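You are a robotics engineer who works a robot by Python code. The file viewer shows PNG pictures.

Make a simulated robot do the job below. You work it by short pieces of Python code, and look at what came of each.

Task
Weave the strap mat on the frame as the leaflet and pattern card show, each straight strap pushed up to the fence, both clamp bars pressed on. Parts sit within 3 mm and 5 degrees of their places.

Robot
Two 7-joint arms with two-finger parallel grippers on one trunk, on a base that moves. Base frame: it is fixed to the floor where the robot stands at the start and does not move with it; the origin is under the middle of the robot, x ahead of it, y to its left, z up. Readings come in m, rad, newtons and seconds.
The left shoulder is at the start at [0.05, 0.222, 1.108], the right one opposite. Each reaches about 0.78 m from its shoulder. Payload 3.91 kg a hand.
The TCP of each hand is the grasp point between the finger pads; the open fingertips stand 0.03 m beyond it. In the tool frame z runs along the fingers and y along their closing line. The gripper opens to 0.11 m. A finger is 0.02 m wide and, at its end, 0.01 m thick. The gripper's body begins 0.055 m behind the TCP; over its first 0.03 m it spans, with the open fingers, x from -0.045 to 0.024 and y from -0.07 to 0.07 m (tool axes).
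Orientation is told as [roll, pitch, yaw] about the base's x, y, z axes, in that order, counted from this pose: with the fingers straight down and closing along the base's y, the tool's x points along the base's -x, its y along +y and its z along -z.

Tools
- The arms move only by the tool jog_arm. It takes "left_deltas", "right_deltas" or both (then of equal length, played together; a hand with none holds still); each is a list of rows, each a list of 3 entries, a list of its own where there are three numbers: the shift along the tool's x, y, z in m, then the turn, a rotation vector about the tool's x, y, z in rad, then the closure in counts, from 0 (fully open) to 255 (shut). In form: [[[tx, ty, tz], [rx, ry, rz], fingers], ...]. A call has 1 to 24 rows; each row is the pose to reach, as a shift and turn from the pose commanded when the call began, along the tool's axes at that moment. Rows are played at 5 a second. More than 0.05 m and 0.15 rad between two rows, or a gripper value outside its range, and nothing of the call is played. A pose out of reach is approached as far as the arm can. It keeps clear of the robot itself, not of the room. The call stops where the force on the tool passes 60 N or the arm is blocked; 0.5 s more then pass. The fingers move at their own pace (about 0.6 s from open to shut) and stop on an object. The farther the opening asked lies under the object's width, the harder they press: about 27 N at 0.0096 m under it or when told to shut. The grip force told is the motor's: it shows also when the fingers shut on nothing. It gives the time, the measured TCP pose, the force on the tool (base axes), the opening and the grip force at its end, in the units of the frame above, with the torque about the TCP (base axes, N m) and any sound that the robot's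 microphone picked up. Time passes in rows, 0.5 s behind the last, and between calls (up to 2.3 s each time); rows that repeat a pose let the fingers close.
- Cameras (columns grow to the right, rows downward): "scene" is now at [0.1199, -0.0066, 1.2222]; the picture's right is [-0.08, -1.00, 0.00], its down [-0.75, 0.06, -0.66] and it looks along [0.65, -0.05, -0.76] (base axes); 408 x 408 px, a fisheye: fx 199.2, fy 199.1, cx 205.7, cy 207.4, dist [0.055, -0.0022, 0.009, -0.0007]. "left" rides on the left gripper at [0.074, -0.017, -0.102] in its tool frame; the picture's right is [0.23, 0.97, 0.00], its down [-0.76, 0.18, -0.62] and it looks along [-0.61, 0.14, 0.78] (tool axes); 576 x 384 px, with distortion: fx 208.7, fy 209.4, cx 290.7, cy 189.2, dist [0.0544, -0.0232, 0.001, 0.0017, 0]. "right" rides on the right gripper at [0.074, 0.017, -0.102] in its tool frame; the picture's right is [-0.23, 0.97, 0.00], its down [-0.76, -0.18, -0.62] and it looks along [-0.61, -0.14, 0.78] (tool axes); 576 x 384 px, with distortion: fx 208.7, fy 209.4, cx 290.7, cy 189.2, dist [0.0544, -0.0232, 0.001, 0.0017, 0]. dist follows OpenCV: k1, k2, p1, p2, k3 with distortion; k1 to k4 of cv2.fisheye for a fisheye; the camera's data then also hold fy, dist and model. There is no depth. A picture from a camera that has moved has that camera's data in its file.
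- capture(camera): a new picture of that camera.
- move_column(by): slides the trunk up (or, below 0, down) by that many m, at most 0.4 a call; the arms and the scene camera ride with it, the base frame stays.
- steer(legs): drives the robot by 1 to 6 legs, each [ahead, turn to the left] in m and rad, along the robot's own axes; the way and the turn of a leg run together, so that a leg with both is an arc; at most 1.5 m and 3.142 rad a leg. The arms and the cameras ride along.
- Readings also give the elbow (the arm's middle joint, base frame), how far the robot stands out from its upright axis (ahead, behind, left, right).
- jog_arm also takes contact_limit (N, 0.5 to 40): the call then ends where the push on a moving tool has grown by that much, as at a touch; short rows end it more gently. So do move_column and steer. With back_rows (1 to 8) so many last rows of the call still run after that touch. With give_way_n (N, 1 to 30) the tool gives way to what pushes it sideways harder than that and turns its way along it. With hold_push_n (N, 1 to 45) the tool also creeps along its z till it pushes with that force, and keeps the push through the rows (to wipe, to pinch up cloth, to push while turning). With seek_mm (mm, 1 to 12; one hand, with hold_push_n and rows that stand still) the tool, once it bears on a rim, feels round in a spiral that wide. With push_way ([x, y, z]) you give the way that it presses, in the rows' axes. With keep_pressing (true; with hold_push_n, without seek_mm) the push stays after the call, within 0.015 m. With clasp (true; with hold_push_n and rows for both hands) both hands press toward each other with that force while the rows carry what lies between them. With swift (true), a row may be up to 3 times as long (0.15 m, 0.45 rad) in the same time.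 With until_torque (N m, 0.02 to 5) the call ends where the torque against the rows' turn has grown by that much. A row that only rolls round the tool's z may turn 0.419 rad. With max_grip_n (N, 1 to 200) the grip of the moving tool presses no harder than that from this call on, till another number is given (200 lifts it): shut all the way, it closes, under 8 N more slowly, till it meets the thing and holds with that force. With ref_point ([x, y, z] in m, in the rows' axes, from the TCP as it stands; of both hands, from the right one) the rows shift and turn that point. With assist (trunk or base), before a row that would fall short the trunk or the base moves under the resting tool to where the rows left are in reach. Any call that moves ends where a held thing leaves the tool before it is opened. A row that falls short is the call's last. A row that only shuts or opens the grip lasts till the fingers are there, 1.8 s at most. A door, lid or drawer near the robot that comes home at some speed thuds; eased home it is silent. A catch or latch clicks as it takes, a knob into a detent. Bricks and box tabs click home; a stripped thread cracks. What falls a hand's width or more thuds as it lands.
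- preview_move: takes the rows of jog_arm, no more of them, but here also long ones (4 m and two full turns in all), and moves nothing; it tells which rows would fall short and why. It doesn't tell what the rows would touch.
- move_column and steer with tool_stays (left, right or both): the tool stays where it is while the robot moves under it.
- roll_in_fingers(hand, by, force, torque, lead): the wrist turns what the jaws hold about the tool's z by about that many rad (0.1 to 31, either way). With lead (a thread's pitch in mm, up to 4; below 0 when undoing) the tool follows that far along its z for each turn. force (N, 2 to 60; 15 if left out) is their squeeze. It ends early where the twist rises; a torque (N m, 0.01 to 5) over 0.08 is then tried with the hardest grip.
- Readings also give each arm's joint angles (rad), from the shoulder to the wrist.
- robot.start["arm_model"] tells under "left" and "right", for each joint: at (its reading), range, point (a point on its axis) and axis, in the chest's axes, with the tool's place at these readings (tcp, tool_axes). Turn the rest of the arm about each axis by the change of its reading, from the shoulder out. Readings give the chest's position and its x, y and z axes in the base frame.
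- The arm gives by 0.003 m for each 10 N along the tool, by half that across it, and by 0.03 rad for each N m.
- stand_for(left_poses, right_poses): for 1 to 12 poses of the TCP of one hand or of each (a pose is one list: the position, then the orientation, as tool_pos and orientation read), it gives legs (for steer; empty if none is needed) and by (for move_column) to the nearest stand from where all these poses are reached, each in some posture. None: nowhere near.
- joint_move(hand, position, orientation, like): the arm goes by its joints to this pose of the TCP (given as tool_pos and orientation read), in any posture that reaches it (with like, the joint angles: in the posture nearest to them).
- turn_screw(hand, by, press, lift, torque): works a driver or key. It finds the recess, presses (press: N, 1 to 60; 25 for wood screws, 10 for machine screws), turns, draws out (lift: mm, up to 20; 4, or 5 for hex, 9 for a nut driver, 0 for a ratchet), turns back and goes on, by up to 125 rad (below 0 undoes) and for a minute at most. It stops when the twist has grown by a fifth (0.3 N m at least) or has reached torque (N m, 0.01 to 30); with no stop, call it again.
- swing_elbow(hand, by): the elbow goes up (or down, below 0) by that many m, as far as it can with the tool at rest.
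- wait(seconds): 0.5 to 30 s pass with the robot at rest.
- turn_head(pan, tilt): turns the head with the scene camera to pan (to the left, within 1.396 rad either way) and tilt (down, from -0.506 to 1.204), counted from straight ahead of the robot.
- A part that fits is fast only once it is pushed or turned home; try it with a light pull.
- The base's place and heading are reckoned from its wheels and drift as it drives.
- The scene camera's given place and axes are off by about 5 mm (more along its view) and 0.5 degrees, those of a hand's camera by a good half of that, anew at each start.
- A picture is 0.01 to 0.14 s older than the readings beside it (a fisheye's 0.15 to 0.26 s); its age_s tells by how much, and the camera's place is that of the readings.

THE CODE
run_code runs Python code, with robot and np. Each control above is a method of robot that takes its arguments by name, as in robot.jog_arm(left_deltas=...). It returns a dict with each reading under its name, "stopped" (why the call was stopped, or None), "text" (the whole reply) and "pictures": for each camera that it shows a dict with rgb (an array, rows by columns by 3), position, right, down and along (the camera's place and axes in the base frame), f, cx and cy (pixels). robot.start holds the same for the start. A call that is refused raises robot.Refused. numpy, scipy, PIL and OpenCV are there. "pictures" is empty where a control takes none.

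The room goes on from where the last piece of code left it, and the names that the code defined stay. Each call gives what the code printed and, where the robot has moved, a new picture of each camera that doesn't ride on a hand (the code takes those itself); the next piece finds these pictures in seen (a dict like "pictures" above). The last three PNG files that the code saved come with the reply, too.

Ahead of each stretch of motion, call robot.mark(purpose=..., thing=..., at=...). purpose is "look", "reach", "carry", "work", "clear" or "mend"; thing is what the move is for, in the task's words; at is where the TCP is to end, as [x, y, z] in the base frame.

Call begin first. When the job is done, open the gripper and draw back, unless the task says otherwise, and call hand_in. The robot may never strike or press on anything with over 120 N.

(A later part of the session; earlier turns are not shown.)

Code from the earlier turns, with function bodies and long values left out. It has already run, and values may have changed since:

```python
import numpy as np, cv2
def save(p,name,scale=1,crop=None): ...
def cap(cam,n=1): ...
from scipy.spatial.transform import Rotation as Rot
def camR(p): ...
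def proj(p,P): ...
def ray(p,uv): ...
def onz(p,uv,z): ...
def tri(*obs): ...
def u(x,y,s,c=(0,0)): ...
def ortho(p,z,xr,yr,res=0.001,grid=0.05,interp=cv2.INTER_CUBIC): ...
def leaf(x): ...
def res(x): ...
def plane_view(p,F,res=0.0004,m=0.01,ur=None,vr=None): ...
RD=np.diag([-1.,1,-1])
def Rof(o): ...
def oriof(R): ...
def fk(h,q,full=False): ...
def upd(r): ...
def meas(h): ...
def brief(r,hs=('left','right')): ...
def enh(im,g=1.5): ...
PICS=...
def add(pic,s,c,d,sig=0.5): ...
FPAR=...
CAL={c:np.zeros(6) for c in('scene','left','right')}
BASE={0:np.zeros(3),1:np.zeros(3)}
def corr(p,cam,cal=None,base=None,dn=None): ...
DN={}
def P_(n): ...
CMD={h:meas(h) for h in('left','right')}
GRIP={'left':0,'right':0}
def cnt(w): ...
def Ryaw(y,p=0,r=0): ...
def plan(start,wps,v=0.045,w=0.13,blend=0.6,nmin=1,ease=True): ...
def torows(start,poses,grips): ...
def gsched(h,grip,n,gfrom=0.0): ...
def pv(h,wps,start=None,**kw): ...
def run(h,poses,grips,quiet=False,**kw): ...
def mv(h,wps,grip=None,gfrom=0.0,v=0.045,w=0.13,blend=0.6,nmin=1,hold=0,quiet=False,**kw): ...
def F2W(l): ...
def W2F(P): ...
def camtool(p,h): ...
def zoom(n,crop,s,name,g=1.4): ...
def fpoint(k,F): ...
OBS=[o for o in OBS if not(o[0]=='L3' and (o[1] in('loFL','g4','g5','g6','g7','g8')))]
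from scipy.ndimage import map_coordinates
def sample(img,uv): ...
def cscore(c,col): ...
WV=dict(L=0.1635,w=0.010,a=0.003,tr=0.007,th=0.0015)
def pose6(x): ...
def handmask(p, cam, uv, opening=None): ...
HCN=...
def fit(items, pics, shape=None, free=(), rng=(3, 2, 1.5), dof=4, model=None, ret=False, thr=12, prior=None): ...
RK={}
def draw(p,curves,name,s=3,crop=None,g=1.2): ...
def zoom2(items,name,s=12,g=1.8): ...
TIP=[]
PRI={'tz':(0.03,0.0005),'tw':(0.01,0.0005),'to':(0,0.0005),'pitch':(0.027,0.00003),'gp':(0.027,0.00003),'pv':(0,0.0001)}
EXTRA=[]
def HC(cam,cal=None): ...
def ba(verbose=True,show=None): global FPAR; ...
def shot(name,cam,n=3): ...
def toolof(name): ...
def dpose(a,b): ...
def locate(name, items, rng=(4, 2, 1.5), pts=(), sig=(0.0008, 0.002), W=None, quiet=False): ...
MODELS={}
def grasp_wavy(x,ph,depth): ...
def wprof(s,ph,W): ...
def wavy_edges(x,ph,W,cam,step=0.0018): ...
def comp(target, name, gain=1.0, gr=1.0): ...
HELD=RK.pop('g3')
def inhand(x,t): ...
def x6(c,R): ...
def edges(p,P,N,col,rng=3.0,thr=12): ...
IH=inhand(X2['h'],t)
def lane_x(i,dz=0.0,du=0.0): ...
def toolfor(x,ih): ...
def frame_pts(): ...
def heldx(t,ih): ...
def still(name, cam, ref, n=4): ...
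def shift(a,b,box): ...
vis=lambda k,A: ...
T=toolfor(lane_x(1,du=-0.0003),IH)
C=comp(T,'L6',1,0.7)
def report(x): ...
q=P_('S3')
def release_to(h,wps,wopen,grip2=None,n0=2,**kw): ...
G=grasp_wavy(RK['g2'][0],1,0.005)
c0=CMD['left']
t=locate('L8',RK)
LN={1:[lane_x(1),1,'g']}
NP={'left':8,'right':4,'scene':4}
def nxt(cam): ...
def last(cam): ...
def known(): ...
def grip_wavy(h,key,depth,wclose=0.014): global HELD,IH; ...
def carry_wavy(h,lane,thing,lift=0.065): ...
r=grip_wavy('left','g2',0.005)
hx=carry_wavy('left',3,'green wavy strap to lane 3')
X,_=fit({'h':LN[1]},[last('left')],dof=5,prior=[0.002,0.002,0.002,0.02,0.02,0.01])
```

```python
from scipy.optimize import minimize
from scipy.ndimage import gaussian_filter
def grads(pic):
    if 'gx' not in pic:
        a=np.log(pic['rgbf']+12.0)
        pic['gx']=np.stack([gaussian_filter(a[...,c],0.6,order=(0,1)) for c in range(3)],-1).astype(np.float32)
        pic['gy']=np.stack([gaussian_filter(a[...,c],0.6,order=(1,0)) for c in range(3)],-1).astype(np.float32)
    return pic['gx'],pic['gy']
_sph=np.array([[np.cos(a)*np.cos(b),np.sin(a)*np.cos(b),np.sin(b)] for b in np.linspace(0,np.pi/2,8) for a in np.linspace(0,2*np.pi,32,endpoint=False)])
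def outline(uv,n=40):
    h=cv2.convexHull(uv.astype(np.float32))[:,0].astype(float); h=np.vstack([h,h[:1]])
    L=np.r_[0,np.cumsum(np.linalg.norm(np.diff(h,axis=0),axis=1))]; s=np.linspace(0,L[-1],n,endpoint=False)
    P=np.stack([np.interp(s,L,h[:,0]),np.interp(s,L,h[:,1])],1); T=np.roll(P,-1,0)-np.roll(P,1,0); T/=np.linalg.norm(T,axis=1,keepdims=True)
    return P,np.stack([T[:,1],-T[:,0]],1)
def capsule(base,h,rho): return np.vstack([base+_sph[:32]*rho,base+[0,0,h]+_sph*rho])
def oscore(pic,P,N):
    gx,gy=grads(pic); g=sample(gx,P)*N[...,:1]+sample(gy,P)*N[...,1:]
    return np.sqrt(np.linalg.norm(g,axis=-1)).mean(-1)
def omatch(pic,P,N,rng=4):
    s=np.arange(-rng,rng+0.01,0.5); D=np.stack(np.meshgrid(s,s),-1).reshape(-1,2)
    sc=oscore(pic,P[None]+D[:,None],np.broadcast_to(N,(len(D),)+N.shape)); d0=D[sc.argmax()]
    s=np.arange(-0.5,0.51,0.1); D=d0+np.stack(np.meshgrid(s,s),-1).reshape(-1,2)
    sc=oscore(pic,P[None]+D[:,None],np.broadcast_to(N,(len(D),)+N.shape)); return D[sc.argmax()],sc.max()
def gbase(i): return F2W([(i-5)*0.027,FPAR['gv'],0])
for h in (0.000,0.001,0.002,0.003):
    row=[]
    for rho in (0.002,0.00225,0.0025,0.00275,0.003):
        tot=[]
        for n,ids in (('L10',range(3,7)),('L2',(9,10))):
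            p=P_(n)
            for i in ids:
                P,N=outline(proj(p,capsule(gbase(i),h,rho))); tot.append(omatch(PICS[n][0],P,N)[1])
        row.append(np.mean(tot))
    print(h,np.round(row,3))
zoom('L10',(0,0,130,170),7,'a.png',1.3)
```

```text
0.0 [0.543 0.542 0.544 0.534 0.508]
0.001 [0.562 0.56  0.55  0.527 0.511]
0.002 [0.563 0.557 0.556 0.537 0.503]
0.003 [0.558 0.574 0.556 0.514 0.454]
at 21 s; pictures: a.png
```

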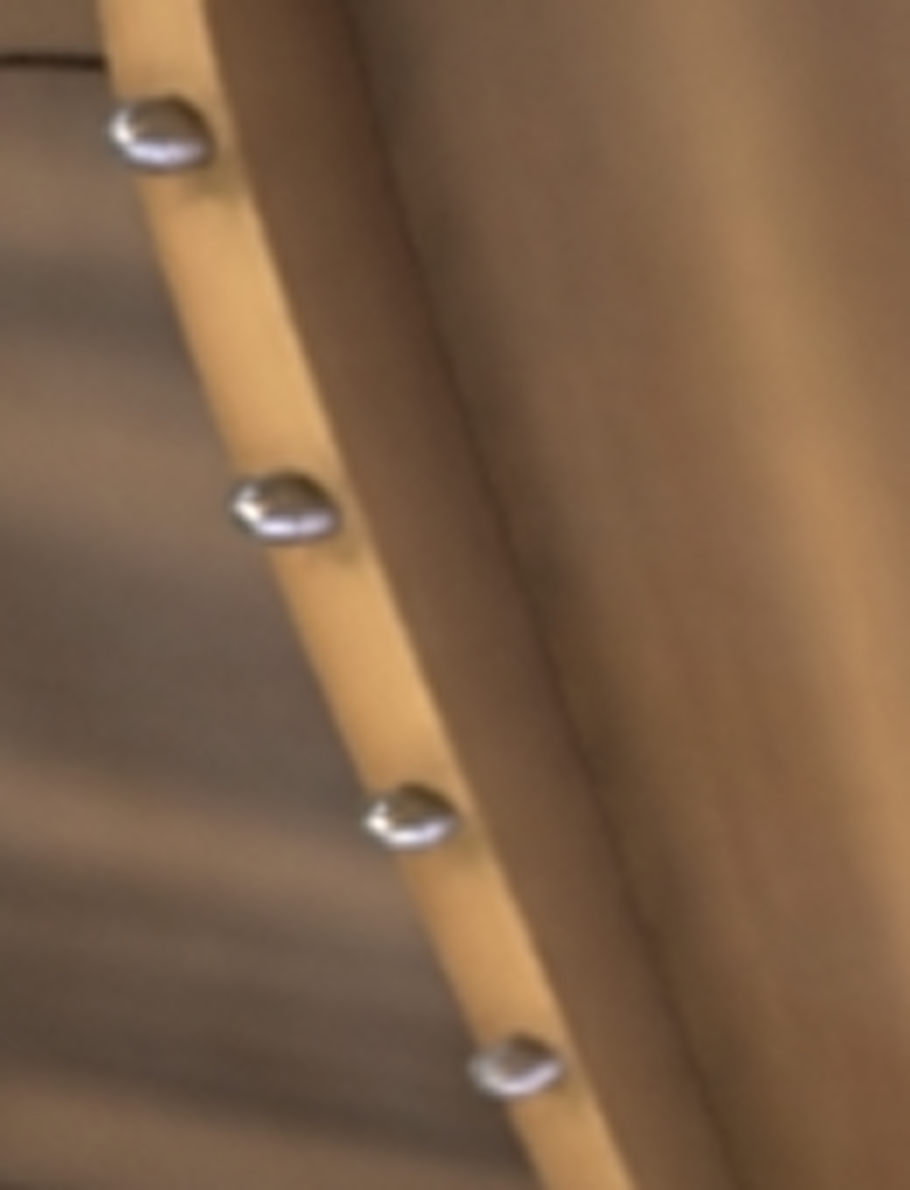

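```python
def grads(pic):
    if 'wx' not in pic:
        a=pic['rgbf'][...,0]-pic['rgbf'][...,2]
        pic['wx']=gaussian_filter(a,0.6,order=(0,1)); pic['wy']=gaussian_filter(a,0.6,order=(1,0))
    return pic['wx'],pic['wy']
def oscore(pic,P,N):
    gx,gy=grads(pic); c=[P[...,1],P[...,0]]
    g=map_coordinates(gx,c,order=1,mode='nearest')*N[...,0]+map_coordinates(gy,c,order=1,mode='nearest')*N[...,1]
    return np.clip(g,-3,None).mean(-1)
def outline(uv,n=40):
    h=cv2.convexHull(uv.astype(np.float32))[:,0].astype(float); h=np.vstack([h,h[:1]])
    L=np.r_[0,np.cumsum(np.linalg.norm(np.diff(h,axis=0),axis=1))]; s=np.linspace(0,L[-1],n,endpoint=False)
    P=np.stack([np.interp(s,L,h[:,0]),np.interp(s,L,h[:,1])],1); T=np.roll(P,-1,0)-np.roll(P,1,0); T/=np.linalg.norm(T,axis=1,keepdims=True)
    N=np.stack([T[:,1],-T[:,0]],1); N*=np.sign(((P-P.mean(0))*N).sum()); return P,N
for h in (0.000,0.001,0.002,0.003):
    row=[]
    for rho in (0.002,0.00225,0.0025,0.00275,0.003):
        tot=[]
        for n,ids in (('L10',range(3,7)),('L2',(9,10))):
            p=P_(n)
            for i in ids:
                P,N=outline(proj(p,capsule(gbase(i),h,rho))); tot.append(omatch(PICS[n][0],P,N)[1])
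        row.append(np.mean(tot))
    print(h,np.round(row,2))
p=P_('L10')
print([np.round(proj(p,fpoint('g%d'%i,FPAR)),1) for i in range(2,9)])
print([np.round(u(*q,7),1) for q in [(160,133),(285,508),(410,817),(517,1068)]])
for i in range(3,9):
    P,N=outline(proj(p,capsule(gbase(i),0.0015,0.0025))); d,s=omatch(PICS['L10'][0],P,N); print(i,d,s,P.mean(0)+d)
```

```text
0.0 [8.06 7.77 8.09 8.77 9.13]
0.001 [ 8.44  8.42  9.45 10.07  9.93]
0.002 [ 8.81  9.71 10.61 10.64  9.85]
0.003 [ 9.43 10.57 10.95 10.35  9.08]
[array([ 22.8, -36.4]), array([25.7, 15.8]), array([43.3, 69.5]), array([ 60.9, 113.9]), array([ 76. , 149.6]), array([ 88.5, 178.7]), array([ 98.9, 202.8])]
[array([22.4, 18.6]), array([40.3, 72.1]), array([ 58.1, 116.3]), array([ 73.4, 152.1])]
3 [-4.5  3. ] 9.972558386095042 [22.1856 18.7081]
4 [-4.1  2.9] 11.775507498680962 [39.9609 72.1617]
5 [-3.3  2.9] 10.543074650272285 [ 58.224  116.4902]
6 [-2.6  3. ] 9.986868055588893 [ 73.8928 152.3175]
7 [-2.5  2.9] 9.06895742955835 [ 86.4214 181.2897]
8 [4.3 1.6] 3.0516100035179936 [103.5427 204.041 ]
at 21 s; pictures: none, as the robot has not moved
```

```python
import scipy.sparse as sp, scipy.sparse.linalg as spl, time
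OBJ={}   # instance -> [x6, kind, colour]
for k,v in RK.items(): OBJ[k]=v
OBJ['g3']=[np.array([0.5373,0.2371,0.7903,0.080,0,0]),1,'g']; OBJ['g2']=HELD; OBJ['lane1']=LN[1]
rk=['g1','g2','g3','w','g4','y','ly']
VIS={n:list(rk) for n in['L0','L1','L2','L3','L4','S1','R0','R1']}
for n in['L5','L6','L7']: VIS[n]=[k for k in rk if k!='g3']
for n in['L8','S4','R4']: VIS[n]=[k for k in rk if k!='g3']+['lane1']
for n in['L9','L10']: VIS[n]=[k for k in rk if k not in('g3','g2')]+['lane1']
VIS['S4']=['w','g4','y','lane1']; VIS['R4']=['y','lane1']
for n in ['S4','R4']: pass
BIAS={c:0.0 for c in 'gwybr'}; BIASS={c:0.0 for c in 'gwybr'}
PINH=0.003
def modelof(it): return (wavy_edges,WV) if it[1] in(1,-1) else MODELS[it[1]]
def find_pins(name,ids=range(11),rng=4,thr=5.5):
    pic,cam,b=PICS[name]; p=P_(name); out={}
    for i in ids:
        c=proj(p,fpoint('g%d'%i,FPAR))
        if not(8<c[0]<567 and 8<c[1]<375) or handmask(p,cam,np.array([c,c+[5,5],c+[-5,5]])).any(): continue
        if np.linalg.norm(fpoint('g%d'%i,FPAR)-p['position'])>0.33: continue
        P,N=outline(proj(p,capsule(gbase(i),PINH,0.0025))); d,s=omatch(pic,P,N,rng)
        if s>thr: out['g%d'%i]=c+d
    return out
def setpins(name,**kw):
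    global OBS
    f=find_pins(name,**kw); OBS=[o for o in OBS if not(o[0]==name and o[1] in f)]+[(name,k,v,0.35) for k,v in f.items()]; return f
def behind_frame(p,A):
    # points low on the table that the frame hides
    c=W2F(p['position']); a=W2F(A); hid=np.zeros(len(A),bool)
    for v in(0.1477,-0.117):
        t=(v-c[1])/(a[:,1]-c[1]+1e-12); X=c+t[:,None]*(a-c)
        hid|=(t>0)&(t<1)&(np.abs(X[:,0])<0.18)&(X[:,2]<(0.011 if v>0 else 0.002))&(a[:,2]<-0.01)
    return hid
def find_edges(name,keys,rg,step=1):
    pic,cam,b=PICS[name]; p=P_(name); M=[]
    for n in keys:
        it=OBJ[n]; mod,WW=modelof(it); A,B,N=mod(it[0],it[1],WW,p['position'])
        q,nn,ok=edges(p,(A,B),N,it[2],rg,12*(0.6 if cam=='scene' else 1)); ok&=~handmask(p,cam,q); ok&=~behind_frame(p,A)
        if len(it)>3: ok&=it[3](name,A)
        if ok.sum()>5:
            # weight: points closer together than ~3 px are not independent
            px=np.linalg.norm(proj(p,A+(B-A)/np.linalg.norm(B-A,axis=1,keepdims=True)*0.0018)-proj(p,A),axis=1)
            M.append((n,ok,q[ok],nn[ok],np.sqrt(np.minimum(px[ok]/6,1))/0.3))
    return M
def toolprior(name):
    pic,cam,b=PICS[name]
    if cam=='scene' or 'tool' not in pic or cam not in pic['tool']: return None
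    P,R=pic['tool'][cam]; pos=P+R@HCN[cam][0]; Rc=R@camR({'right':HCN[cam][1][0],'down':HCN[cam][1][1],'along':HCN[cam][1][2]}).T
    return np.concatenate([pos-pic['position'],Rot.from_matrix(Rc@camR(pic)).as_rotvec()])
def solve(par,factors,fixed=(),iters=4):
    names=[k for k in par if k not in fixed and any(k in f[1] for f in factors)]; off={}; n=0
    for k in names: off[k]=n; n+=len(par[k])
    for it in range(iters):
        H=np.zeros((n,n)); g=np.zeros(n); cost=0
        for fn,ks,rob in factors:
            a=[par[k] for k in ks]; r0=np.atleast_1d(fn(*a)); cols=[]; idx=[]
            for j,k in enumerate(ks):
                if k in fixed: continue
                for i in range(len(a[j])):
                    b=list(a); b[j]=a[j].copy(); b[j][i]+=1e-6; cols.append((fn(*b)-r0)/1e-6); idx.append(off[k]+i)
            if not cols: continue
            J=np.array(cols).reshape(len(cols),-1).T; w=1/(1+(r0/rob)**2) if rob else np.ones(len(r0))
            H[np.ix_(idx,idx)]+=J.T@(J*w[:,None]); g[idx]+=J.T@(w*r0); cost+=(w*r0**2).sum()
        d=-np.linalg.solve(H+np.eye(n)*1e-3,g)
        for k in names: par[k]=par[k]+d[off[k]:off[k]+len(par[k])]
    sd=np.sqrt(np.diag(np.linalg.inv(H+np.eye(n)*1e-3)))
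    return {k:sd[off[k]:off[k]+len(par[k])] for k in names}
DSIG=np.array([.0008]*3+[.002]*3)
def gba(pics,freeobj=(),freeframe=True,freecal=True,rngs=(2,1.5),verbose=True,objsig=None,freebase=True,dsig=1.0,iters=3):
    global FPAR
    fk_=list(FPAR); X0={k:OBJ[k][0].copy() for k in freeobj}
    for rg in rngs:
        par={'F':np.array([FPAR[k] for k in fk_])}; fs=[]; info=[]
        for c in CAL: par['C'+c]=CAL[c].copy()
        for b in BASE: par['B%d'%b]=BASE[b].copy()
        for k in OBJ: par['O'+k]=OBJ[k][0].copy()
        for c in BIAS: par['E'+c]=np.array([BIAS[c]]); par['Es'+c]=np.array([BIASS[c]])
        for n in pics:
            pic,cam,b=PICS[n]; par['D'+n]=DN.get(n,np.zeros(6)).copy(); ck=['C'+cam,'B%d'%b,'D'+n]
            ob=[o for o in OBS if o[0]==n and fpoint(o[1],FPAR) is not None]
            if ob:
                def fn(C,B,D,F,ob=ob,pic=pic,cam=cam):
                    F=dict(zip(fk_,F)); return ((proj(corr(pic,cam,C,B,D),np.array([fpoint(o[1],F) for o in ob]))-np.array([o[2] for o in ob]))/np.array([o[3] for o in ob])[:,None]).ravel()
                fs.append((fn,ck+['F'],2.5)); info.append((n,'pts',fs[-1]))
            for k,ok,q,nn,w in find_edges(n,VIS.get(n,[]),rg):
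                it=OBJ[k]; mod,WW=modelof(it); c,R=pose6(it[0]); Al=(mod(it[0],it[1],WW,P_(n)['position'])[0][ok]-c)@R
                def fn(C,B,D,O,E,Al=Al,q=q,nn=nn,w=w,pic=pic,cam=cam):
                    c,R=pose6(O); return (((proj(corr(pic,cam,C,B,D),Al@R.T+c)-q)*nn).sum(1)+E[0])*w
                fs.append((fn,ck+['O'+k,('Es' if cam=='scene' else 'E')+it[2]],1.0)); info.append((n,k,fs[-1]))
            fs.append((lambda D: D/DSIG/dsig,['D'+n],0)); tp=toolprior(n)
            if tp is not None: fs.append((lambda D,tp=tp: (D-tp)/DSIG/dsig,['D'+n],0))
        for c in CAL: fs.append((lambda C,c=c: C/(np.array([.004,.004,.007]+[.007]*3)*(1 if c=='scene' else 0.6)),['C'+c],0))
        for b in {PICS[n][2] for n in pics}: fs.append((lambda B: B/np.array([.006,.006,.012]),['B%d'%b],0))
        def ft(Cl,Cr,F):
            F=dict(zip(fk_,F)); hc={'left':HC('left',Cl),'right':HC('right',Cr)}
            return np.concatenate([(proj(hc[cam],[a*F['tw'],s*(op/2+F['to']),F['tz']])-q)/0.4 for cam,op,a,s,q in TIP]+[[(F[k]-m)/s for k,(m,s) in PRI.items()]])
        fs.append((ft,['Cleft','Cright','F'],0))
        F0=par['F'].copy(); fs.append((lambda F: (F-F0)/0.01,['F'],0))
        for k in freeobj:
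            sg=np.array((objsig or {}).get(k,[0.01,0.01,0.005,0.1,0.0005,0.0005])); m=X0[k].copy(); m[4:]=np.where(sg[4:]<0.001,0,m[4:])
            fs.append((lambda O,m=m,sg=sg: (O-m)/sg,['O'+k],0))
        for c in BIAS:
            for e in('E','Es'): fs.append((lambda E: E/0.5,[e+c],0))
        for g in EXTRA: fs.append(g)
        fixed={'B1'}|{'O'+k for k in OBJ if k not in freeobj}
        if not freeframe: fixed.add('F')
        if not freecal: fixed|={'C'+c for c in CAL}|{e+c for c in BIAS for e in('E','Es')}
        if not freebase: fixed|={'B%d'%b for b in BASE}
        sd=solve(par,fs,fixed,iters)
        FPAR=dict(zip(fk_,par['F']))
        for c in CAL: CAL[c]=par['C'+c]
        for b in BASE: BASE[b]=par['B%d'%b]
        for k in freeobj: OBJ[k][0]=par['O'+k]
        for c in BIAS: BIAS[c]=par['E'+c][0]; BIASS[c]=par['Es'+c][0]
        for n in pics: DN[n]=par['D'+n]
    if verbose:
        if freeframe: print(' '.join('%s=%.4f(%.1f)'%(k,FPAR[k],s*1000) for k,s in zip(fk_,sd['F'])))
        if freecal:
            for c in CAL: print(c,CAL[c],sd['C'+c])
            print('bias',{k:round(v,2) for k,v in BIAS.items()},{k:round(v,2) for k,v in BIASS.items()})
        for n in pics:
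            s=' '.join('%s:%d/%.2f'%(k,len(e),np.median(np.abs(e))) for (m,k,f) in info if m==n for e in [f[0](*[par[a] for a in f[1]])])
            print(n,'D',np.round(DN[n]*1000,1),s)
            pic,cam,b=PICS[n]
            if cam!='scene' and 'cmd' in pic:
                t=toolof(n); print('     true-read',dpose(unbase(t,b),pic['tool'][cam]),'true-cmd',dpose(unbase(t,b),pic['cmd'][cam]),'sd',np.round(sd['D'+n]*1000,1))
        for k in freeobj: print(k,OBJ[k][0],'frame',np.round(W2F(OBJ[k][0][:3])*1000,1),np.round((OBJ[k][0][3:]-[FPAR['yaw'],0,0])*1000,1),'sd',np.round(sd['O'+k]*1000,1))
    return sd
def unbase(t,b):
    B=BASE[b]; Z=Rot.from_rotvec([0,0,B[2]]).as_matrix(); c0=np.array([0.2,0,0])
    return Z.T@(t[0]-c0-np.array([B[0],B[1],0]))+c0,Z.T@t[1]
for n in['L2','L3','L6','L7','L10','R1']: print(n,list(setpins(n)))
for n in['S4','R4']:
    s0={'S4':'S1','R4':'R1'}[n]; sh=shift(s0,n,(225,270,320,330) if n=='S4' else (280,0,360,190))
    OBS+=[(n,o[1],o[2]+sh,o[3]) for o in OBS if o[0]==s0 and o[1] in ['FR','cFR']+['g%d'%i for i in range(11)]+['iFR','BR']]
t0=time.time()
ALLP=['L%d'%i for i in range(11)]+['S0','S1','R0','R1','S4','R4']
sd=gba(ALLP,rk+['lane1'],objsig={'lane1':[0.002,0.002,0.002,0.02,0.02,0.0005]},rngs=(3,2,1.5)); print(time.time()-t0)
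```

```text
L2 ['g9', 'g10']
L3 []
L6 ['g7', 'g8']
L7 ['g8']
L10 ['g3', 'g4', 'g5', 'g6']
R1 ['g1', 'g2', 'g3']
x=0.5674(0.5) y=-0.0800(0.3) yaw=0.0802(0.9) z=0.8212(0.9) pitch=0.0270(0.0) gp=0.0270(0.0) gv=-0.1120(0.2) gz=0.0015(0.3) pu=0.1430(0.1) pz=0.0021(0.3) pv=-0.0000(0.1) cu=0.1564(0.2) cv=0.1223(0.2) cz=0.0101(0.4) ri=0.1392(0.1) ro=0.1760(0.2) vl=0.1480(0.2) vr=0.1356(0.3) li=0.1642(0.2) lv=0.1079(0.3) lz=0.0003(0.6) fi=0.1362(0.3) fz=0.0080(0.5) flz=-0.0136(0.7) gi=-0.1072(0.6) tz=0.0299(0.5) tw=0.0097(0.1) to=-0.0000(0.3)
scene [-0.0001 -0.0014  0.0038 -0.0006  0.0016  0.0068] [0.0008 0.001  0.0011 0.0019 0.0018 0.0018]
left [ 0.0014  0.0011  0.0051  0.001   0.0061 -0.0015] [0.0002 0.0003 0.0009 0.0006 0.0009 0.0008]
right [ 0.0033 -0.0022 -0.0003 -0.0016 -0.0011  0.0013] [0.0002 0.0004 0.0009 0.0013 0.0012 0.0012]
bias {'g': np.float64(-0.04), 'w': np.float64(0.04), 'y': np.float64(-0.01), 'b': np.float64(0.0), 'r': np.float64(0.0)} {'g': np.float64(0.0), 'w': np.float64(0.08), 'y': np.float64(0.03), 'b': np.float64(0.0), 'r': np.float64(0.0)}
L0 D [0.5 0.7 0.7 3.1 0.3 0.9] pts:42/0.32 g1:248/0.24 g2:317/0.13 g3:388/0.11 w:388/0.19 g4:388/0.10 y:388/0.10 ly:180/0.06
L1 D [ 0.2 -0.  -0.6  0.4  0.7 -0.5] pts:34/0.48 g1:209/0.25 g2:201/0.21 g3:197/0.13 w:191/0.20 g4:185/0.21 y:174/0.05 ly:388/0.13
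L2 D [ 0.1 -0.6 -0.5 -3.2 -1.   2.5] pts:46/0.43 g1:56/0.28 g2:86/0.27 g3:121/0.14 w:149/0.13 g4:174/0.15 y:156/0.09 ly:98/0.29
     true-read [ 0.1  1.  -0.6 -0.2 -1.   1.2] true-cmd [ 1.1 -1.4 -0.7  0.9 -1.9 -0.8] sd [0.2 0.2 0.2 0.5 0.7 0.5]
L3 D [ 0.  -0.5 -0.2 -0.2 -2.7  1.7] pts:36/0.35 g1:185/0.29 g2:162/0.39 g3:139/0.13 w:135/0.21 g4:174/0.31 y:238/0.09 ly:132/0.28
     true-read [-0.4 -0.1 -0.4 -1.6 -1.6  1.6] true-cmd [ 0.5 -1.   1.3 -0.3 -5.6 -0.4] sd [0.2 0.2 0.2 0.5 0.7 0.5]
L4 D [-1.7  1.4 -1.1  0.6 -1.  -0.4] g1:136/0.16 g2:112/0.28 g3:137/0.38 w:90/0.15 g4:146/0.13 y:154/0.10 ly:136/0.38
     true-read [ 1.  -0.2  1.6  1.3  2.9 -1.6] true-cmd [ 0.5  0.2 -0.8 -3.3 -2.4 -2.1] sd [0.3 0.2 0.2 0.5 0.7 0.5]
L5 D [-0.2  0.7  0.2  1.  -0.4 -1.3] g1:137/0.29 g2:96/0.38 w:92/0.29 g4:130/0.39 y:112/0.46 ly:114/0.40
     true-read [ 0.3 -0.8 -0.3  0.6 -0.1 -2.8] true-cmd [ 0.  -0.7  0.5  2.3 -5.  -3.9] sd [0.2 0.2 0.2 0.5 0.7 0.5]
L6 D [-0.3 -0.1 -0.  -0.9 -0.7  1.2] pts:4/0.44 g1:155/0.29 g2:157/0.39 w:203/0.17 g4:227/0.17 y:201/0.10 ly:152/0.30
     true-read [-0.7  0.1 -0.2 -0.6 -0.8 -0.6] true-cmd [ 0.3 -1.5 -0.2  0.7  0.5 -0.9] sd [0.2 0.2 0.2 0.5 0.6 0.6]
L7 D [ 0.1 -0.2  1.  -0.3 -2.7 -0. ] pts:2/0.45 g1:138/0.31 g2:141/0.32 w:176/0.20 g4:195/0.20 y:199/0.13 ly:131/0.29
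     true-read [ 0.8  0.5  0.2 -1.2  0.2 -0.9] true-cmd [ 0.9 -1.4  0.5 -0.4  3.  -0.6] sd [0.2 0.2 0.2 0.5 0.7 0.6]
L8 D [-1.5  0.4 -0.3  0.9  1.  -2.8] g1:108/0.36 g2:132/0.38 w:144/0.14 g4:146/0.16 y:139/0.46 ly:131/0.35
     true-read [ 0.3  0.5  0.8  1.3  3.  -0.5] true-cmd [ 0.  -0.5 -0.6  0.6 -0.  -1.4] sd [0.3 0.2 0.2 0.5 0.7 0.5]
L9 D [ 0.6  0.1 -0.  -1.   0.1 -1.4] g1:97/0.40 w:124/0.21 g4:120/0.24 y:102/0.58 ly:99/0.43
     true-read [-0.2  0.2  1.3  1.   3.4  0.7] true-cmd [ 0.1 -0.8  0.  -0.5  0.6 -1.2] sd [0.3 0.2 0.2 0.5 0.7 0.5]
L10 D [-0.1 -0.4  0.3 -1.8 -1.   0.9] pts:8/0.14 g1:145/0.30 w:157/0.15 g4:184/0.26 y:174/0.13 ly:140/0.30 lane1:121/0.38
     true-read [ 0.3  0.4 -1.2 -0.1  0.4  3.6] true-cmd [ 0.4 -1.1 -0.6  0.6 -3.6 -1.5] sd [0.2 0.2 0.2 0.5 0.7 0.5]
S0 D [ 0.   0.   0.1 -0.4 -0.2  0.7] pts:4/0.54
S1 D [-0.1 -0.6  0.1  1.1  0.9  0. ] pts:8/0.79 g1:388/0.08 g2:388/0.06 g3:388/0.08 w:388/0.08 g4:388/0.06 y:388/0.09 ly:388/0.09
R0 D [-0.1  0.3  0.1  0.3  2.  -1.4] pts:40/0.37 g2:46/0.19 g3:154/0.30 w:245/0.19 g4:312/0.31 y:280/0.15
R1 D [ 0.1 -0.5 -1.1 -1.4 -0.6 -0.3] pts:50/0.64 g4:77/0.36 y:176/0.15
S4 D [ 0.1  0.6 -0.1 -0.4 -0.7 -1.2] pts:4/0.97 w:388/0.09 g4:388/0.05 y:388/0.08 lane1:388/0.21
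R4 D [ 0.4 -0.9 -1.3 -1.1 -1.4 -0.3] pts:26/0.54 y:171/0.10 lane1:264/0.13
     true-read [-0.6  0.5  0.1  1.8  0.7 -0.1] true-cmd [-0.2  0.3  0.1  1.8  0.7 -0.1] sd [0.4 0.4 0.4 1.1 1.1 1. ]
g1 [ 0.5315  0.3075  0.7899  0.076  -0.0006 -0.0003] frame [ -4.7 389.1 -31.3] [-4.2 -0.6 -0.3] sd [0.5 0.3 0.8 1.1 0.4 0.5]
g2 [0.5342 0.2723 0.7901 0.0769 0.0001 0.0002] frame [ -4.9 353.8 -31.1] [-3.3  0.1  0.2] sd [0.5 0.3 0.8 1.1 0.4 0.5]
g3 [0.537  0.2372 0.7902 0.0774 0.0003 0.0001] frame [ -4.9 318.6 -31. ] [-2.8  0.3  0.1] sd [0.5 0.3 0.8 1.1 0.4 0.5]
w [ 0.5398  0.2021  0.7902  0.0777 -0.      0.    ] frame [ -4.9 283.4 -31. ] [-2.5 -0.   0. ] sd [0.5 0.2 0.8 1.  0.3 0.5]
g4 [0.5426 0.1671 0.79   0.0782 0.0005 0.0004] frame [ -4.9 248.3 -31.2] [-2.   0.5  0.4] sd [0.5 0.2 0.8 1.  0.3 0.5]
y [ 0.5444  0.1172  0.79    0.0711 -0.0002 -0.0009] frame [ -7.2 198.4 -31.2] [-9.2 -0.2 -0.9] sd [0.5 0.2 0.8 1.  0.4 0.5]
ly [ 0.6479  0.4488  0.7804  0.0731 -0.0002 -0.0005] frame [122.6 520.6 -40.9] [-7.1 -0.2 -0.5] sd [0.6 0.3 0.8 1.4 0.5 0.5]
lane1 [ 0.5593  0.0144  0.8224  0.0782  0.0039 -0.0001] frame [-0.5 94.7  1.2] [-2.   3.9 -0.1] sd [0.5 0.3 0.8 1.4 1.9 0.5]
7.674724578857422
at 21 s; pictures: none, as the robot has not moved
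```

```python
_corr=corr
def corr(p,cam,cal=None,base=None,dn=None):
    cal=CAL[cam] if cal is None else cal
    q=_corr(p,cam,cal[:6],base,dn)
    if len(cal)>6:
        k=cal[6:]; q['f']=p['f']*(1+k[0]); q['fy']=p['fy']*(1+k[0]+k[1]); q['cx']=p['cx']+200*k[2]; q['cy']=p['cy']+200*k[3]
        d=np.array(p['dist'],float).copy(); d[0]+=k[4]; d[1]+=k[5]
        if cam!='scene': d[2]+=k[6]; d[3]+=k[7]
        q['dist']=d
    return q
for c in CAL: CAL[c]=np.concatenate([CAL[c][:6],np.zeros(8)])
def calsig(c): return np.concatenate([np.array([.004,.004,.007]+[.007]*3)*(1 if c=='scene' else 0.6),[0.005,0.002,0.005,0.005,0.005,0.003,0.001,0.001]])
import inspect
SRC_GBA=None
def gba(pics,freeobj=(),freeframe=True,freecal=True,rngs=(2,1.5),verbose=True,objsig=None,freebase=True,dsig=1.0,iters=3,show=None):
    global FPAR
    fk_=list(FPAR); X0={k:OBJ[k][0].copy() for k in freeobj}
    for rg in rngs:
        par={'F':np.array([FPAR[k] for k in fk_])}; fs=[]; info=[]
        for c in CAL: par['C'+c]=CAL[c].copy()
        for b in BASE: par['B%d'%b]=BASE[b].copy()
        for k in OBJ: par['O'+k]=OBJ[k][0].copy()
        for c in BIAS: par['E'+c]=np.array([BIAS[c]]); par['Es'+c]=np.array([BIASS[c]])
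        for n in pics:
            pic,cam,b=PICS[n]; par['D'+n]=DN.get(n,np.zeros(6)).copy(); ck=['C'+cam,'B%d'%b,'D'+n]
            ob=[o for o in OBS if o[0]==n and fpoint(o[1],FPAR) is not None]
            if ob:
                def fn(C,B,D,F,ob=ob,pic=pic,cam=cam):
                    F=dict(zip(fk_,F)); return ((proj(corr(pic,cam,C,B,D),np.array([fpoint(o[1],F) for o in ob]))-np.array([o[2] for o in ob]))/np.array([o[3] for o in ob])[:,None]).ravel()
                fs.append((fn,ck+['F'],2.5)); info.append((n,'pts',fs[-1]))
            for k,ok,q,nn,w in find_edges(n,VIS.get(n,[]),rg):
                it=OBJ[k]; mod,WW=modelof(it); c,R=pose6(it[0]); Al=(mod(it[0],it[1],WW,P_(n)['position'])[0][ok]-c)@R
                def fn(C,B,D,O,E,Al=Al,q=q,nn=nn,w=w,pic=pic,cam=cam):
                    c,R=pose6(O); return (((proj(corr(pic,cam,C,B,D),Al@R.T+c)-q)*nn).sum(1)+E[0])*w
                fs.append((fn,ck+['O'+k,('Es' if cam=='scene' else 'E')+it[2]],1.0)); info.append((n,k,fs[-1]))
            fs.append((lambda D: D/DSIG/dsig,['D'+n],0)); tp=toolprior(n)
            if tp is not None: fs.append((lambda D,tp=tp: (D-tp)/DSIG/dsig,['D'+n],0))
        for c in CAL: fs.append((lambda C,c=c: C/calsig(c),['C'+c],0))
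        for b in {PICS[n][2] for n in pics}: fs.append((lambda B: B/np.array([.006,.006,.012]),['B%d'%b],0))
        def ft(Cl,Cr,F):
            F=dict(zip(fk_,F)); hc={'left':HC('left',Cl),'right':HC('right',Cr)}
            return np.concatenate([(proj(hc[cam],[a*F['tw'],s*(op/2+F['to']),F['tz']])-q)/0.4 for cam,op,a,s,q in TIP]+[[(F[k]-m)/s for k,(m,s) in PRI.items()]])
        fs.append((ft,['Cleft','Cright','F'],0))
        F0=par['F'].copy(); fs.append((lambda F: (F-F0)/0.01,['F'],0))
        for k in freeobj:
            sg=np.array((objsig or {}).get(k,[0.01,0.01,0.005,0.1,0.0005,0.0005])); m=X0[k].copy(); m[4:]=np.where(sg[4:]<0.001,0,m[4:])
            fs.append((lambda O,m=m,sg=sg: (O-m)/sg,['O'+k],0))
        for c in BIAS:
            for e in('E','Es'): fs.append((lambda E: E/0.5,[e+c],0))
        for g in EXTRA: fs.append(g)
        fixed={'B1'}|{'O'+k for k in OBJ if k not in freeobj}
        if not freeframe: fixed.add('F')
        if not freecal: fixed|={'C'+c for c in CAL}|{e+c for c in BIAS for e in('E','Es')}
        if not freebase: fixed|={'B%d'%b for b in BASE}
        sd=solve(par,fs,fixed,iters)
        FPAR=dict(zip(fk_,par['F']))
        for c in CAL: CAL[c]=par['C'+c]
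        for b in BASE: BASE[b]=par['B%d'%b]
        for k in freeobj: OBJ[k][0]=par['O'+k]
        for c in BIAS: BIAS[c]=float(par['E'+c][0]); BIASS[c]=float(par['Es'+c][0])
        for n in pics: DN[n]=par['D'+n]
    if verbose:
        if freeframe: print(' '.join('%s=%.4f(%.1f)'%(k,FPAR[k],s*1000) for k,s in zip(fk_,sd['F'])))
        if freecal:
            for c in CAL: print(c,np.round(CAL[c]*1000,1),'\n   sd',np.round(sd['C'+c]*1000,1))
            print('bias',{k:round(v,2) for k,v in BIAS.items()},{k:round(v,2) for k,v in BIASS.items()})
        for n in (pics if show is None else show):
            s=' '.join('%s:%d/%.2f'%(k,len(e),np.median(np.abs(e))) for (m,k,f) in info if m==n for e in [f[0](*[par[a] for a in f[1]])])
            print(n,'D',np.round(DN[n]*1000,1),s)
            pic,cam,b=PICS[n]
            if cam!='scene' and 'cmd' in pic:
                t=toolof(n); print('     true-read',dpose(unbase(t,b),pic['tool'][cam]),'true-cmd',dpose(unbase(t,b),pic['cmd'][cam]),'sd',np.round(sd['D'+n]*1000,1))
        for k in freeobj: print(k,OBJ[k][0],'frame',np.round(W2F(OBJ[k][0][:3])*1000,1),np.round((OBJ[k][0][3:]-[FPAR['yaw'],0,0])*1000,1),'sd',np.round(sd['O'+k]*1000,1))
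    return sd
sd=gba(ALLP,rk+['lane1'],objsig={'lane1':[0.002,0.002,0.002,0.02,0.02,0.0005]},rngs=(2,1.5))
```

```text
x=0.5676(0.5) y=-0.0801(0.3) yaw=0.0805(1.1) z=0.8208(0.9) pitch=0.0270(0.0) gp=0.0270(0.0) gv=-0.1122(0.2) gz=0.0014(0.3) pu=0.1429(0.1) pz=0.0021(0.3) pv=-0.0000(0.1) cu=0.1563(0.2) cv=0.1224(0.2) cz=0.0102(0.4) ri=0.1392(0.2) ro=0.1759(0.2) vl=0.1482(0.3) vr=0.1358(0.3) li=0.1641(0.3) lv=0.1081(0.3) lz=0.0004(0.6) fi=0.1364(0.3) fz=0.0080(0.5) flz=-0.0136(0.7) gi=-0.1074(0.6) tz=0.0298(0.5) tw=0.0097(0.1) to=-0.0001(0.3)
scene [-0.7 -1.1  4.5 -2.   0.2  6.  -0.2  1.  -1.9  2.1 -3.   0.3  0.   0. ] 
   sd [1.2 1.4 1.9 3.7 3.7 2.  3.7 1.6 3.8 3.9 3.  2.5 1.  1. ]
left [ 1.1  1.3  5.3 -0.1  6.3 -1.  -1.3  1.2 -1.9  3.2  1.5 -0.5 -0.3  0.2] 
   sd [0.2 0.4 0.9 1.3 1.  0.9 1.6 1.2 1.1 1.7 0.8 0.3 0.3 0.2]
right [ 3.2 -2.  -0.8 -0.7  1.3  0.7  3.7 -0.8  2.   0.4  1.6 -0.7 -0.7 -0.1] 
   sd [0.4 0.5 1.1 2.4 2.4 1.3 3.4 1.6 2.9 2.9 2.9 0.9 0.6 0.8]
bias {'g': -0.03, 'w': 0.06, 'y': 0.0, 'b': 0.0, 'r': 0.0} {'g': 0.01, 'w': 0.09, 'y': 0.03, 'b': 0.0, 'r': 0.0}
L0 D [ 0.4  0.6  1.2  3.2 -0.   0.6] pts:42/0.36 g1:248/0.26 g2:318/0.19 g3:388/0.20 w:388/0.18 g4:388/0.09 y:388/0.11 ly:180/0.07
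L1 D [ 0.3 -0.5 -0.   0.6  0.6 -0.5] pts:34/0.48 g1:209/0.26 g2:200/0.13 g3:196/0.10 w:191/0.19 g4:185/0.24 y:174/0.05 ly:388/0.12
L2 D [ 0.  -0.8 -0.6 -3.2 -1.4  2.3] pts:46/0.54 g1:55/0.28 g2:86/0.34 g3:121/0.11 w:149/0.16 g4:174/0.12 y:156/0.09 ly:98/0.27
     true-read [-0.   0.8 -0.6 -0.3 -1.3  0.9] true-cmd [ 1.  -1.6 -0.7  0.8 -2.3 -1.1] sd [0.3 0.3 0.2 0.6 0.8 0.6]
L3 D [ 0.  -0.6 -0.2 -0.4 -2.7  1.8] pts:36/0.37 g1:185/0.33 g2:162/0.38 g3:139/0.17 w:135/0.20 g4:175/0.31 y:238/0.09 ly:131/0.28
     true-read [-0.4 -0.2 -0.4 -1.8 -1.6  1.6] true-cmd [ 0.5 -1.1  1.3 -0.5 -5.5 -0.4] sd [0.2 0.2 0.2 0.5 0.7 0.5]
L4 D [-1.6  1.7 -1.3  0.8 -0.8 -0.2] g1:136/0.12 g2:111/0.11 g3:137/0.39 w:90/0.15 g4:146/0.09 y:153/0.08 ly:135/0.39
     true-read [ 1.   0.2  1.4  1.5  3.1 -1.4] true-cmd [ 0.5  0.5 -1.  -3.1 -2.2 -1.9] sd [0.3 0.2 0.2 0.6 0.8 0.6]
L5 D [-0.3  1.1 -0.1  1.1 -0.2 -1.1] g1:136/0.13 g2:95/0.35 w:92/0.27 g4:130/0.35 y:112/0.46 ly:113/0.38
     true-read [ 0.3 -0.3 -0.6  0.7  0.1 -2.6] true-cmd [ 0.  -0.3  0.2  2.4 -4.8 -3.7] sd [0.3 0.2 0.2 0.5 0.7 0.6]
L6 D [-0.3 -0.3 -0.1 -1.  -0.7  1.2] pts:4/0.37 g1:155/0.32 g2:157/0.38 w:203/0.18 g4:226/0.14 y:201/0.10 ly:152/0.31
     true-read [-0.6 -0.  -0.3 -0.7 -0.7 -0.6] true-cmd [ 0.3 -1.6 -0.3  0.6  0.6 -0.9] sd [0.2 0.2 0.2 0.5 0.6 0.6]
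L7 D [ 0.1 -0.4  0.9 -0.4 -2.6 -0. ] pts:2/0.43 g1:138/0.33 g2:141/0.35 w:176/0.20 g4:195/0.35 y:197/0.11 ly:131/0.29
     true-read [ 0.8  0.4  0.  -1.3  0.3 -0.9] true-cmd [ 0.9 -1.6  0.4 -0.5  3.  -0.6] sd [0.3 0.2 0.2 0.6 0.7 0.6]
L8 D [-1.5  0.8 -0.5  1.   1.3 -2.6] g1:108/0.17 g2:131/0.37 w:144/0.15 g4:144/0.11 y:139/0.44 ly:131/0.31
     true-read [ 0.3  1.   0.6  1.5  3.3 -0.3] true-cmd [ 0.  -0.  -0.8  0.7  0.2 -1.1] sd [0.3 0.2 0.2 0.6 0.8 0.6]
L9 D [ 0.5  0.6 -0.3 -0.9  0.3 -1.2] g1:97/0.39 w:124/0.21 g4:120/0.38 y:101/0.55 ly:99/0.43
     true-read [-0.3  0.7  1.1  1.1  3.6  0.9] true-cmd [ 0.1 -0.3 -0.3 -0.4  0.8 -1.1] sd [0.3 0.2 0.2 0.6 0.7 0.6]
L10 D [-0.2 -0.6  0.2 -1.9 -1.2  0.8] pts:8/0.18 g1:144/0.33 w:157/0.16 g4:184/0.35 y:180/0.19 ly:140/0.30 lane1:121/0.38
     true-read [ 0.2  0.1 -1.3 -0.2  0.2  3.5] true-cmd [ 0.4 -1.3 -0.8  0.4 -3.8 -1.6] sd [0.3 0.2 0.2 0.6 0.7 0.6]
S0 D [-0.   0.   0.1 -0.4 -0.1  0.6] pts:4/0.62
S1 D [-0.  -0.4 -0.1  0.8  0.7  0.1] pts:8/0.72 g1:388/0.08 g2:388/0.07 g3:388/0.14 w:388/0.08 g4:388/0.06 y:388/0.10 ly:388/0.08
R0 D [ 0.1  0.4  0.3  0.1  2.2 -0.9] pts:40/0.36 g2:47/0.23 g3:154/0.29 w:245/0.18 g4:311/0.31 y:281/0.14
R1 D [ 0.1 -0.7 -0.9 -1.7 -0.8 -0.2] pts:50/0.65 g4:77/0.35 y:183/0.16
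S4 D [ 0.1  0.4  0.  -0.1 -0.4 -1.1] pts:4/0.89 w:388/0.08 g4:388/0.06 y:388/0.08 lane1:388/0.22
R4 D [ 0.4 -1.2 -1.2 -1.1 -1.6 -0.2] pts:26/0.56 y:176/0.13 lane1:264/0.12
     true-read [-0.6  0.2  0.1  1.8  0.6  0. ] true-cmd [-0.2  0.   0.1  1.8  0.6  0. ] sd [0.4 0.4 0.4 1.1 1.1 1. ]
g1 [ 0.5318  0.3081  0.7892  0.0765 -0.0005 -0.0003] frame [ -4.5 389.9 -31.6] [-4.  -0.5 -0.3] sd [0.5 0.3 0.8 1.3 0.4 0.5]
g2 [0.5345 0.2729 0.7894 0.0773 0.0002 0.0002] frame [ -4.7 354.5 -31.4] [-3.2  0.2  0.2] sd [0.5 0.3 0.8 1.3 0.4 0.5]
g3 [0.5373 0.2377 0.7895 0.0778 0.0004 0.0001] frame [ -4.7 319.2 -31.3] [-2.7  0.4  0.1] sd [0.5 0.3 0.8 1.3 0.4 0.5]
w [ 0.5401  0.2025  0.7896  0.0779 -0.0001 -0.    ] frame [ -4.8 284.  -31.2] [-2.6 -0.1 -0. ] sd [0.5 0.3 0.8 1.2 0.4 0.5]
g4 [0.5429 0.1675 0.7894 0.0784 0.0004 0.0004] frame [ -4.8 248.8 -31.4] [-2.1  0.4  0.4] sd [0.5 0.3 0.8 1.2 0.3 0.5]
y [ 0.5447  0.1175  0.7893  0.0714 -0.0001 -0.0009] frame [ -7.  198.9 -31.5] [-9.1 -0.1 -0.9] sd [0.5 0.3 0.8 1.2 0.4 0.5]
ly [ 0.6481  0.45    0.7796  0.0737 -0.0003 -0.0005] frame [122.9 522.  -41.2] [-6.9 -0.3 -0.5] sd [0.6 0.5 0.9 1.5 0.5 0.5]
lane1 [ 0.5596  0.0145  0.8217  0.0789  0.004  -0.0001] frame [-0.4 95.   0.9] [-1.6  4.  -0.1] sd [0.5 0.3 0.9 1.6 2.  0.5]
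at 21 s; pictures: none, as the robot has not moved
```

```python
def calsig(c): return np.concatenate([np.array([.004,.004,.007]+[.007]*3)*(1 if c=='scene' else 0.6),np.array([0.005,0.002,0.005,0.005,0.005,0.003,0.001,0.001])*0.02])
for c in CAL: CAL[c][6:]=0
for it in range(2):
    X,W=fit({k:OBJ[k] for k in ['g1','w','g4','y','ly']},['L2','L3','L4','L5','L6','L7','L8','L9','L10'],free=('L','w','a','tr','th'),rng=(1.5,)); WV.update(W)
    sd=gba(ALLP,rk+['lane1'],objsig={'lane1':[0.002,0.002,0.002,0.02,0.02,0.0005]},rngs=(1.5,),verbose=it==1,show=['L9','L10'])
def fortho(n,z,ur,vr,res=0.0002,g=1.5):
    p=P_(n); U,V=np.meshgrid(np.arange(ur[1],ur[0],-res),np.arange(vr[1],vr[0],-res),indexing='ij')
    uv=proj(p,F2W(np.stack([U,V,np.full_like(U,z)],-1))).astype(np.float32)
    return cv2.remap(p['rgbf'],uv[...,0],uv[...,1],cv2.INTER_CUBIC)*g,U[:,0],V[0]
a,U,V=fortho('L2',0.0005,(0.13,0.18),(-0.11,0.11))
for v0,v1 in[(-0.1,-0.04),(0.0,0.05),(0.05,0.1)]:
    pr=a[:,(V>v0)&(V<v1)].mean((1,2)); m=(U>0.16)&(U<0.168); print('back lip line',U[m][pr[m].argmin()])
b,U2,V2=fortho('L3',0.001,(-0.18,-0.13),(-0.11,0.11))
for v0,v1 in[(0.03,0.06),(0.06,0.09),(0.095,0.107)]:
    pr=b[:,(V2>v0)&(V2<v1)].mean(1); m=(U2<-0.16)&(U2>-0.168); g=np.linalg.norm(np.gradient(pr,axis=0),axis=1); print('front lip',U2[m][g[m].argmax()])
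save(np.clip(np.vstack([a,b]),0,255).astype(np.uint8),'a.png')
for n,k in(('L5','g3'),('L9','g2')):
    X2,_=fit({'h':OBJ[k]},[n],dof=[1,3]); ih=inhand(X2['h'],toolof(n)); print(ih[0],Rot.from_matrix(RD.T@ih[1]).as_rotvec())
    report(heldx(toolof({'L5':'L7','L9':'L10'}[n]),ih))
IH=ih
```

```text
fit: {'L2': (632, 0.12), 'L3': (869, 0.15), 'L4': (666, 0.13), 'L5': (586, 0.14), 'L6': (942, 0.12), 'L7': (842, 0.12), 'L8': (669, 0.12), 'L9': (541, 0.16), 'L10': (852, 0.15)} {'L': np.float64(0.16352), 'w': np.float64(0.00977), 'a': np.float64(0.00217), 'tr': np.float64(0.00719), 'th': np.float64(0.00054)}
fit: {'L2': (632, 0.1), 'L3': (865, 0.15), 'L4': (660, 0.08), 'L5': (582, 0.16), 'L6': (937, 0.08), 'L7': (836, 0.08), 'L8': (668, 0.09), 'L9': (541, 0.18), 'L10': (850, 0.15)} {'L': np.float64(0.16351), 'w': np.float64(0.00975), 'a': np.float64(0.00217), 'tr': np.float64(0.00699), 'th': np.float64(0.00053)}
x=0.5677(0.5) y=-0.0799(0.3) yaw=0.0805(0.9) z=0.8207(0.9) pitch=0.0270(0.0) gp=0.0270(0.0) gv=-0.1120(0.2) gz=0.0014(0.3) pu=0.1431(0.1) pz=0.0021(0.3) pv=-0.0000(0.1) cu=0.1565(0.2) cv=0.1223(0.2) cz=0.0101(0.4) ri=0.1393(0.1) ro=0.1761(0.2) vl=0.1481(0.2) vr=0.1356(0.3) li=0.1643(0.2) lv=0.1080(0.3) lz=0.0004(0.6) fi=0.1363(0.3) fz=0.0081(0.5) flz=-0.0135(0.7) gi=-0.1072(0.6) tz=0.0299(0.5) tw=0.0097(0.1) to=-0.0002(0.3)
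scene [-0.  -0.9  3.9  0.2  1.2  7.  -0.  -0.  -0.   0.  -0.  -0.   0.   0. ] 
   sd [0.8 1.  1.1 1.9 1.8 1.8 0.1 0.  0.1 0.1 0.1 0.1 0.  0. ]
left [ 1.3  1.   5.5  0.5  6.8 -1.5 -0.   0.  -0.   0.   0.   0.  -0.   0. ] 
   sd [0.2 0.3 0.9 0.6 0.9 0.8 0.1 0.  0.1 0.1 0.1 0.  0.  0. ]
right [ 3.2 -2.3  0.1 -1.8 -0.6  1.5  0.  -0.  -0.  -0.   0.   0.  -0.   0. ] 
   sd [0.2 0.4 0.9 1.3 1.3 1.2 0.1 0.  0.1 0.1 0.1 0.1 0.  0. ]
bias {'g': -0.02, 'w': 0.07, 'y': -0.0, 'b': 0.0, 'r': 0.0} {'g': 0.01, 'w': 0.09, 'y': 0.03, 'b': 0.0, 'r': 0.0}
L9 D [ 0.6  0.1  0.  -1.   0.2 -1.1] g1:97/0.42 w:124/0.21 g4:120/0.39 y:101/0.53 ly:98/0.45
     true-read [-0.2  0.2  1.4  1.   3.5  0.9] true-cmd [ 0.2 -0.8  0.1 -0.5  0.7 -1. ] sd [0.3 0.2 0.2 0.5 0.7 0.6]
L10 D [-0.  -0.4  0.3 -1.7 -0.7  0.8] pts:8/0.13 g1:145/0.30 w:157/0.16 g4:184/0.39 y:185/0.17 ly:139/0.29 lane1:121/0.38
     true-read [ 0.3  0.4 -1.3  0.   0.6  3.4] true-cmd [ 0.5 -1.1 -0.7  0.7 -3.3 -1.7] sd [0.2 0.2 0.2 0.5 0.7 0.5]
g1 [ 0.5317  0.3075  0.7898  0.0766 -0.0006 -0.0004] frame [ -4.7 389.  -31. ] [-3.9 -0.6 -0.4] sd [0.5 0.3 0.8 1.1 0.4 0.5]
g2 [0.5344 0.2723 0.7899 0.0776 0.0002 0.0002] frame [ -4.8 353.8 -30.8] [-2.9  0.2  0.2] sd [0.5 0.3 0.8 1.1 0.4 0.5]
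g3 [0.5372 0.2372 0.79   0.078  0.0004 0.0001] frame [ -4.9 318.6 -30.7] [-2.5  0.4  0.1] sd [0.5 0.3 0.8 1.1 0.4 0.5]
w [ 0.54    0.2022  0.79    0.0783  0.0001 -0.    ] frame [ -4.9 283.4 -30.7] [-2.2  0.1 -0. ] sd [0.5 0.2 0.8 1.  0.3 0.5]
g4 [0.5428 0.1672 0.7897 0.0787 0.0005 0.0004] frame [ -4.9 248.3 -31. ] [-1.8  0.5  0.4] sd [0.5 0.2 0.8 1.  0.3 0.5]
y [ 0.5446  0.1174  0.7897  0.0713 -0.0002 -0.0009] frame [ -7.1 198.5 -31. ] [-9.1 -0.2 -0.9] sd [0.5 0.2 0.8 1.  0.4 0.5]
ly [ 0.6481  0.449   0.7803  0.0744 -0.0003 -0.0005] frame [122.6 520.7 -40.5] [-6.  -0.3 -0.5] sd [0.6 0.3 0.8 1.4 0.5 0.5]
lane1 [ 0.5595  0.0144  0.8221  0.0788  0.0041 -0.0001] frame [-0.5 94.7  1.4] [-1.7  4.1 -0.1] sd [0.5 0.3 0.8 1.4 1.9 0.5]
back lip line 0.16379999999999953
back lip line 0.16379999999999953
back lip line 0.16379999999999953
front lip -0.1678000000000011
front lip -0.164400000000001
front lip -0.16340000000000096
fit: {'L5': (87, 0.23)} {}
[-0.014   0.      0.0291] [-0.0055  0.0043  0.0008]
  in frame mm [-0.5 94.4  1.6] mrad [-1.8  1.6 -1.6]
fit: {'L9': (81, 0.22)} {}
[-0.0135  0.      0.0283] [-0.0001 -0.0002 -0.0015]
  in frame mm [-0.3 39.6 14.9] mrad [-1.5 -2.6 -1. ]
at 21 s; pictures: a.png
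```

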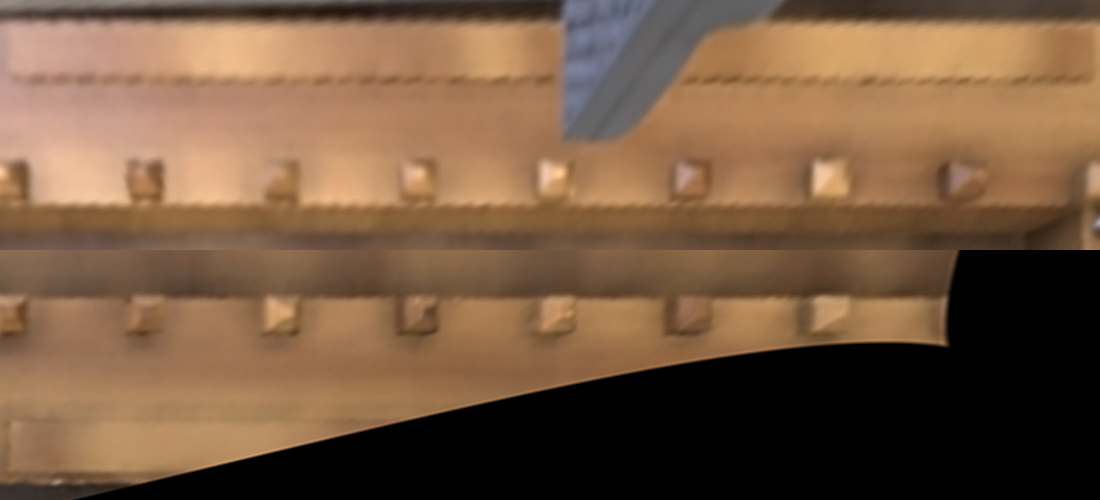

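```python
for k in rk:
    if k in RK: RK[k]=OBJ[k]
def look(h,keys=None,pins=True,verbose=True,n=3):
    nm=nxt(h); shot(nm,h,n); VIS[nm]=list(keys if keys is not None else list(RK)+['lane%d'%k for k in LN])
    tp=toolprior(nm); DN[nm]=tp/2 if tp is not None else np.zeros(6)
    if pins and h!='scene': setpins(nm,rng=5)
    gba([nm],freeframe=False,freecal=False,freebase=False,rngs=(4,2,1.5),verbose=verbose)
    return nm
def lower_wavy(h,lane,du=0.0,press=0.0003):
    T=toolfor(lane_x(lane,du=du,dz=-press),IH); C=comp(T,last(h),1,0.7)
    r=mv(h,[(C[0]+[0,0,0.007],C[1]),(C[0],C[1])],v=0.004,blend=0.3,contact_limit=4,hold=2)
    n=look(h); hx=heldx(toolof(n),IH); report(hx); return hx
hx=lower_wavy('left',3)
n=nxt('right'); still(n,'right','R4'); zoom(n,(400,125,500,195),12,'b.png',1.4)
q=P_(last('left')); draw(q,frame_pts()+[wavy_edges(hx,HELD[1],WV,q['position'])[0]],'a.png',2.5,(0,0,576,270))
```

```text
t 22.1 stopped: None base [0.2059, 0.0021, 0.001] chest [0.2052, 0.0008, 1.1104]
  left [0.5504, -0.0412, 0.85] [-0.001, -0.003, 0.077] F [-0.8, 0.7, -0.9] T [0.03, 0.01, 0.01] open 0.0185 grip 14.1 
    q [1.655, 0.101, -1.883, 1.775, -1.55, 1.257, -1.405] elbow [0.5543, 0.2328, 1.1285]
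  >> left joints allow a turn about the tool's z of: [1.571, -4.363]
   rows 7 err mm [-0.1 -1.6 -0.1] mrad [-0.4 -5.6 -6.2]
L11 D [-0.7  0.2 -0.7 -1.5 -2.  -0. ] pts:6/0.34 g1:132/0.31 w:142/0.18 g4:153/0.41 y:96/0.08 ly:112/0.31 lane1:120/0.33
     true-read [ 0.7 -0.2  0.2 -0.5  1.   3.7] true-cmd [ 0.6 -1.7  0.1 -0.9 -4.6 -2.5] sd [0.1 0.  0.1 0.2 0.4 0.3]
  in frame mm [ 0.2 39.8  1.1] mrad [-1.3 -2.2 -1.5]
at 22 s; pictures: scene, b.png, a.png
```

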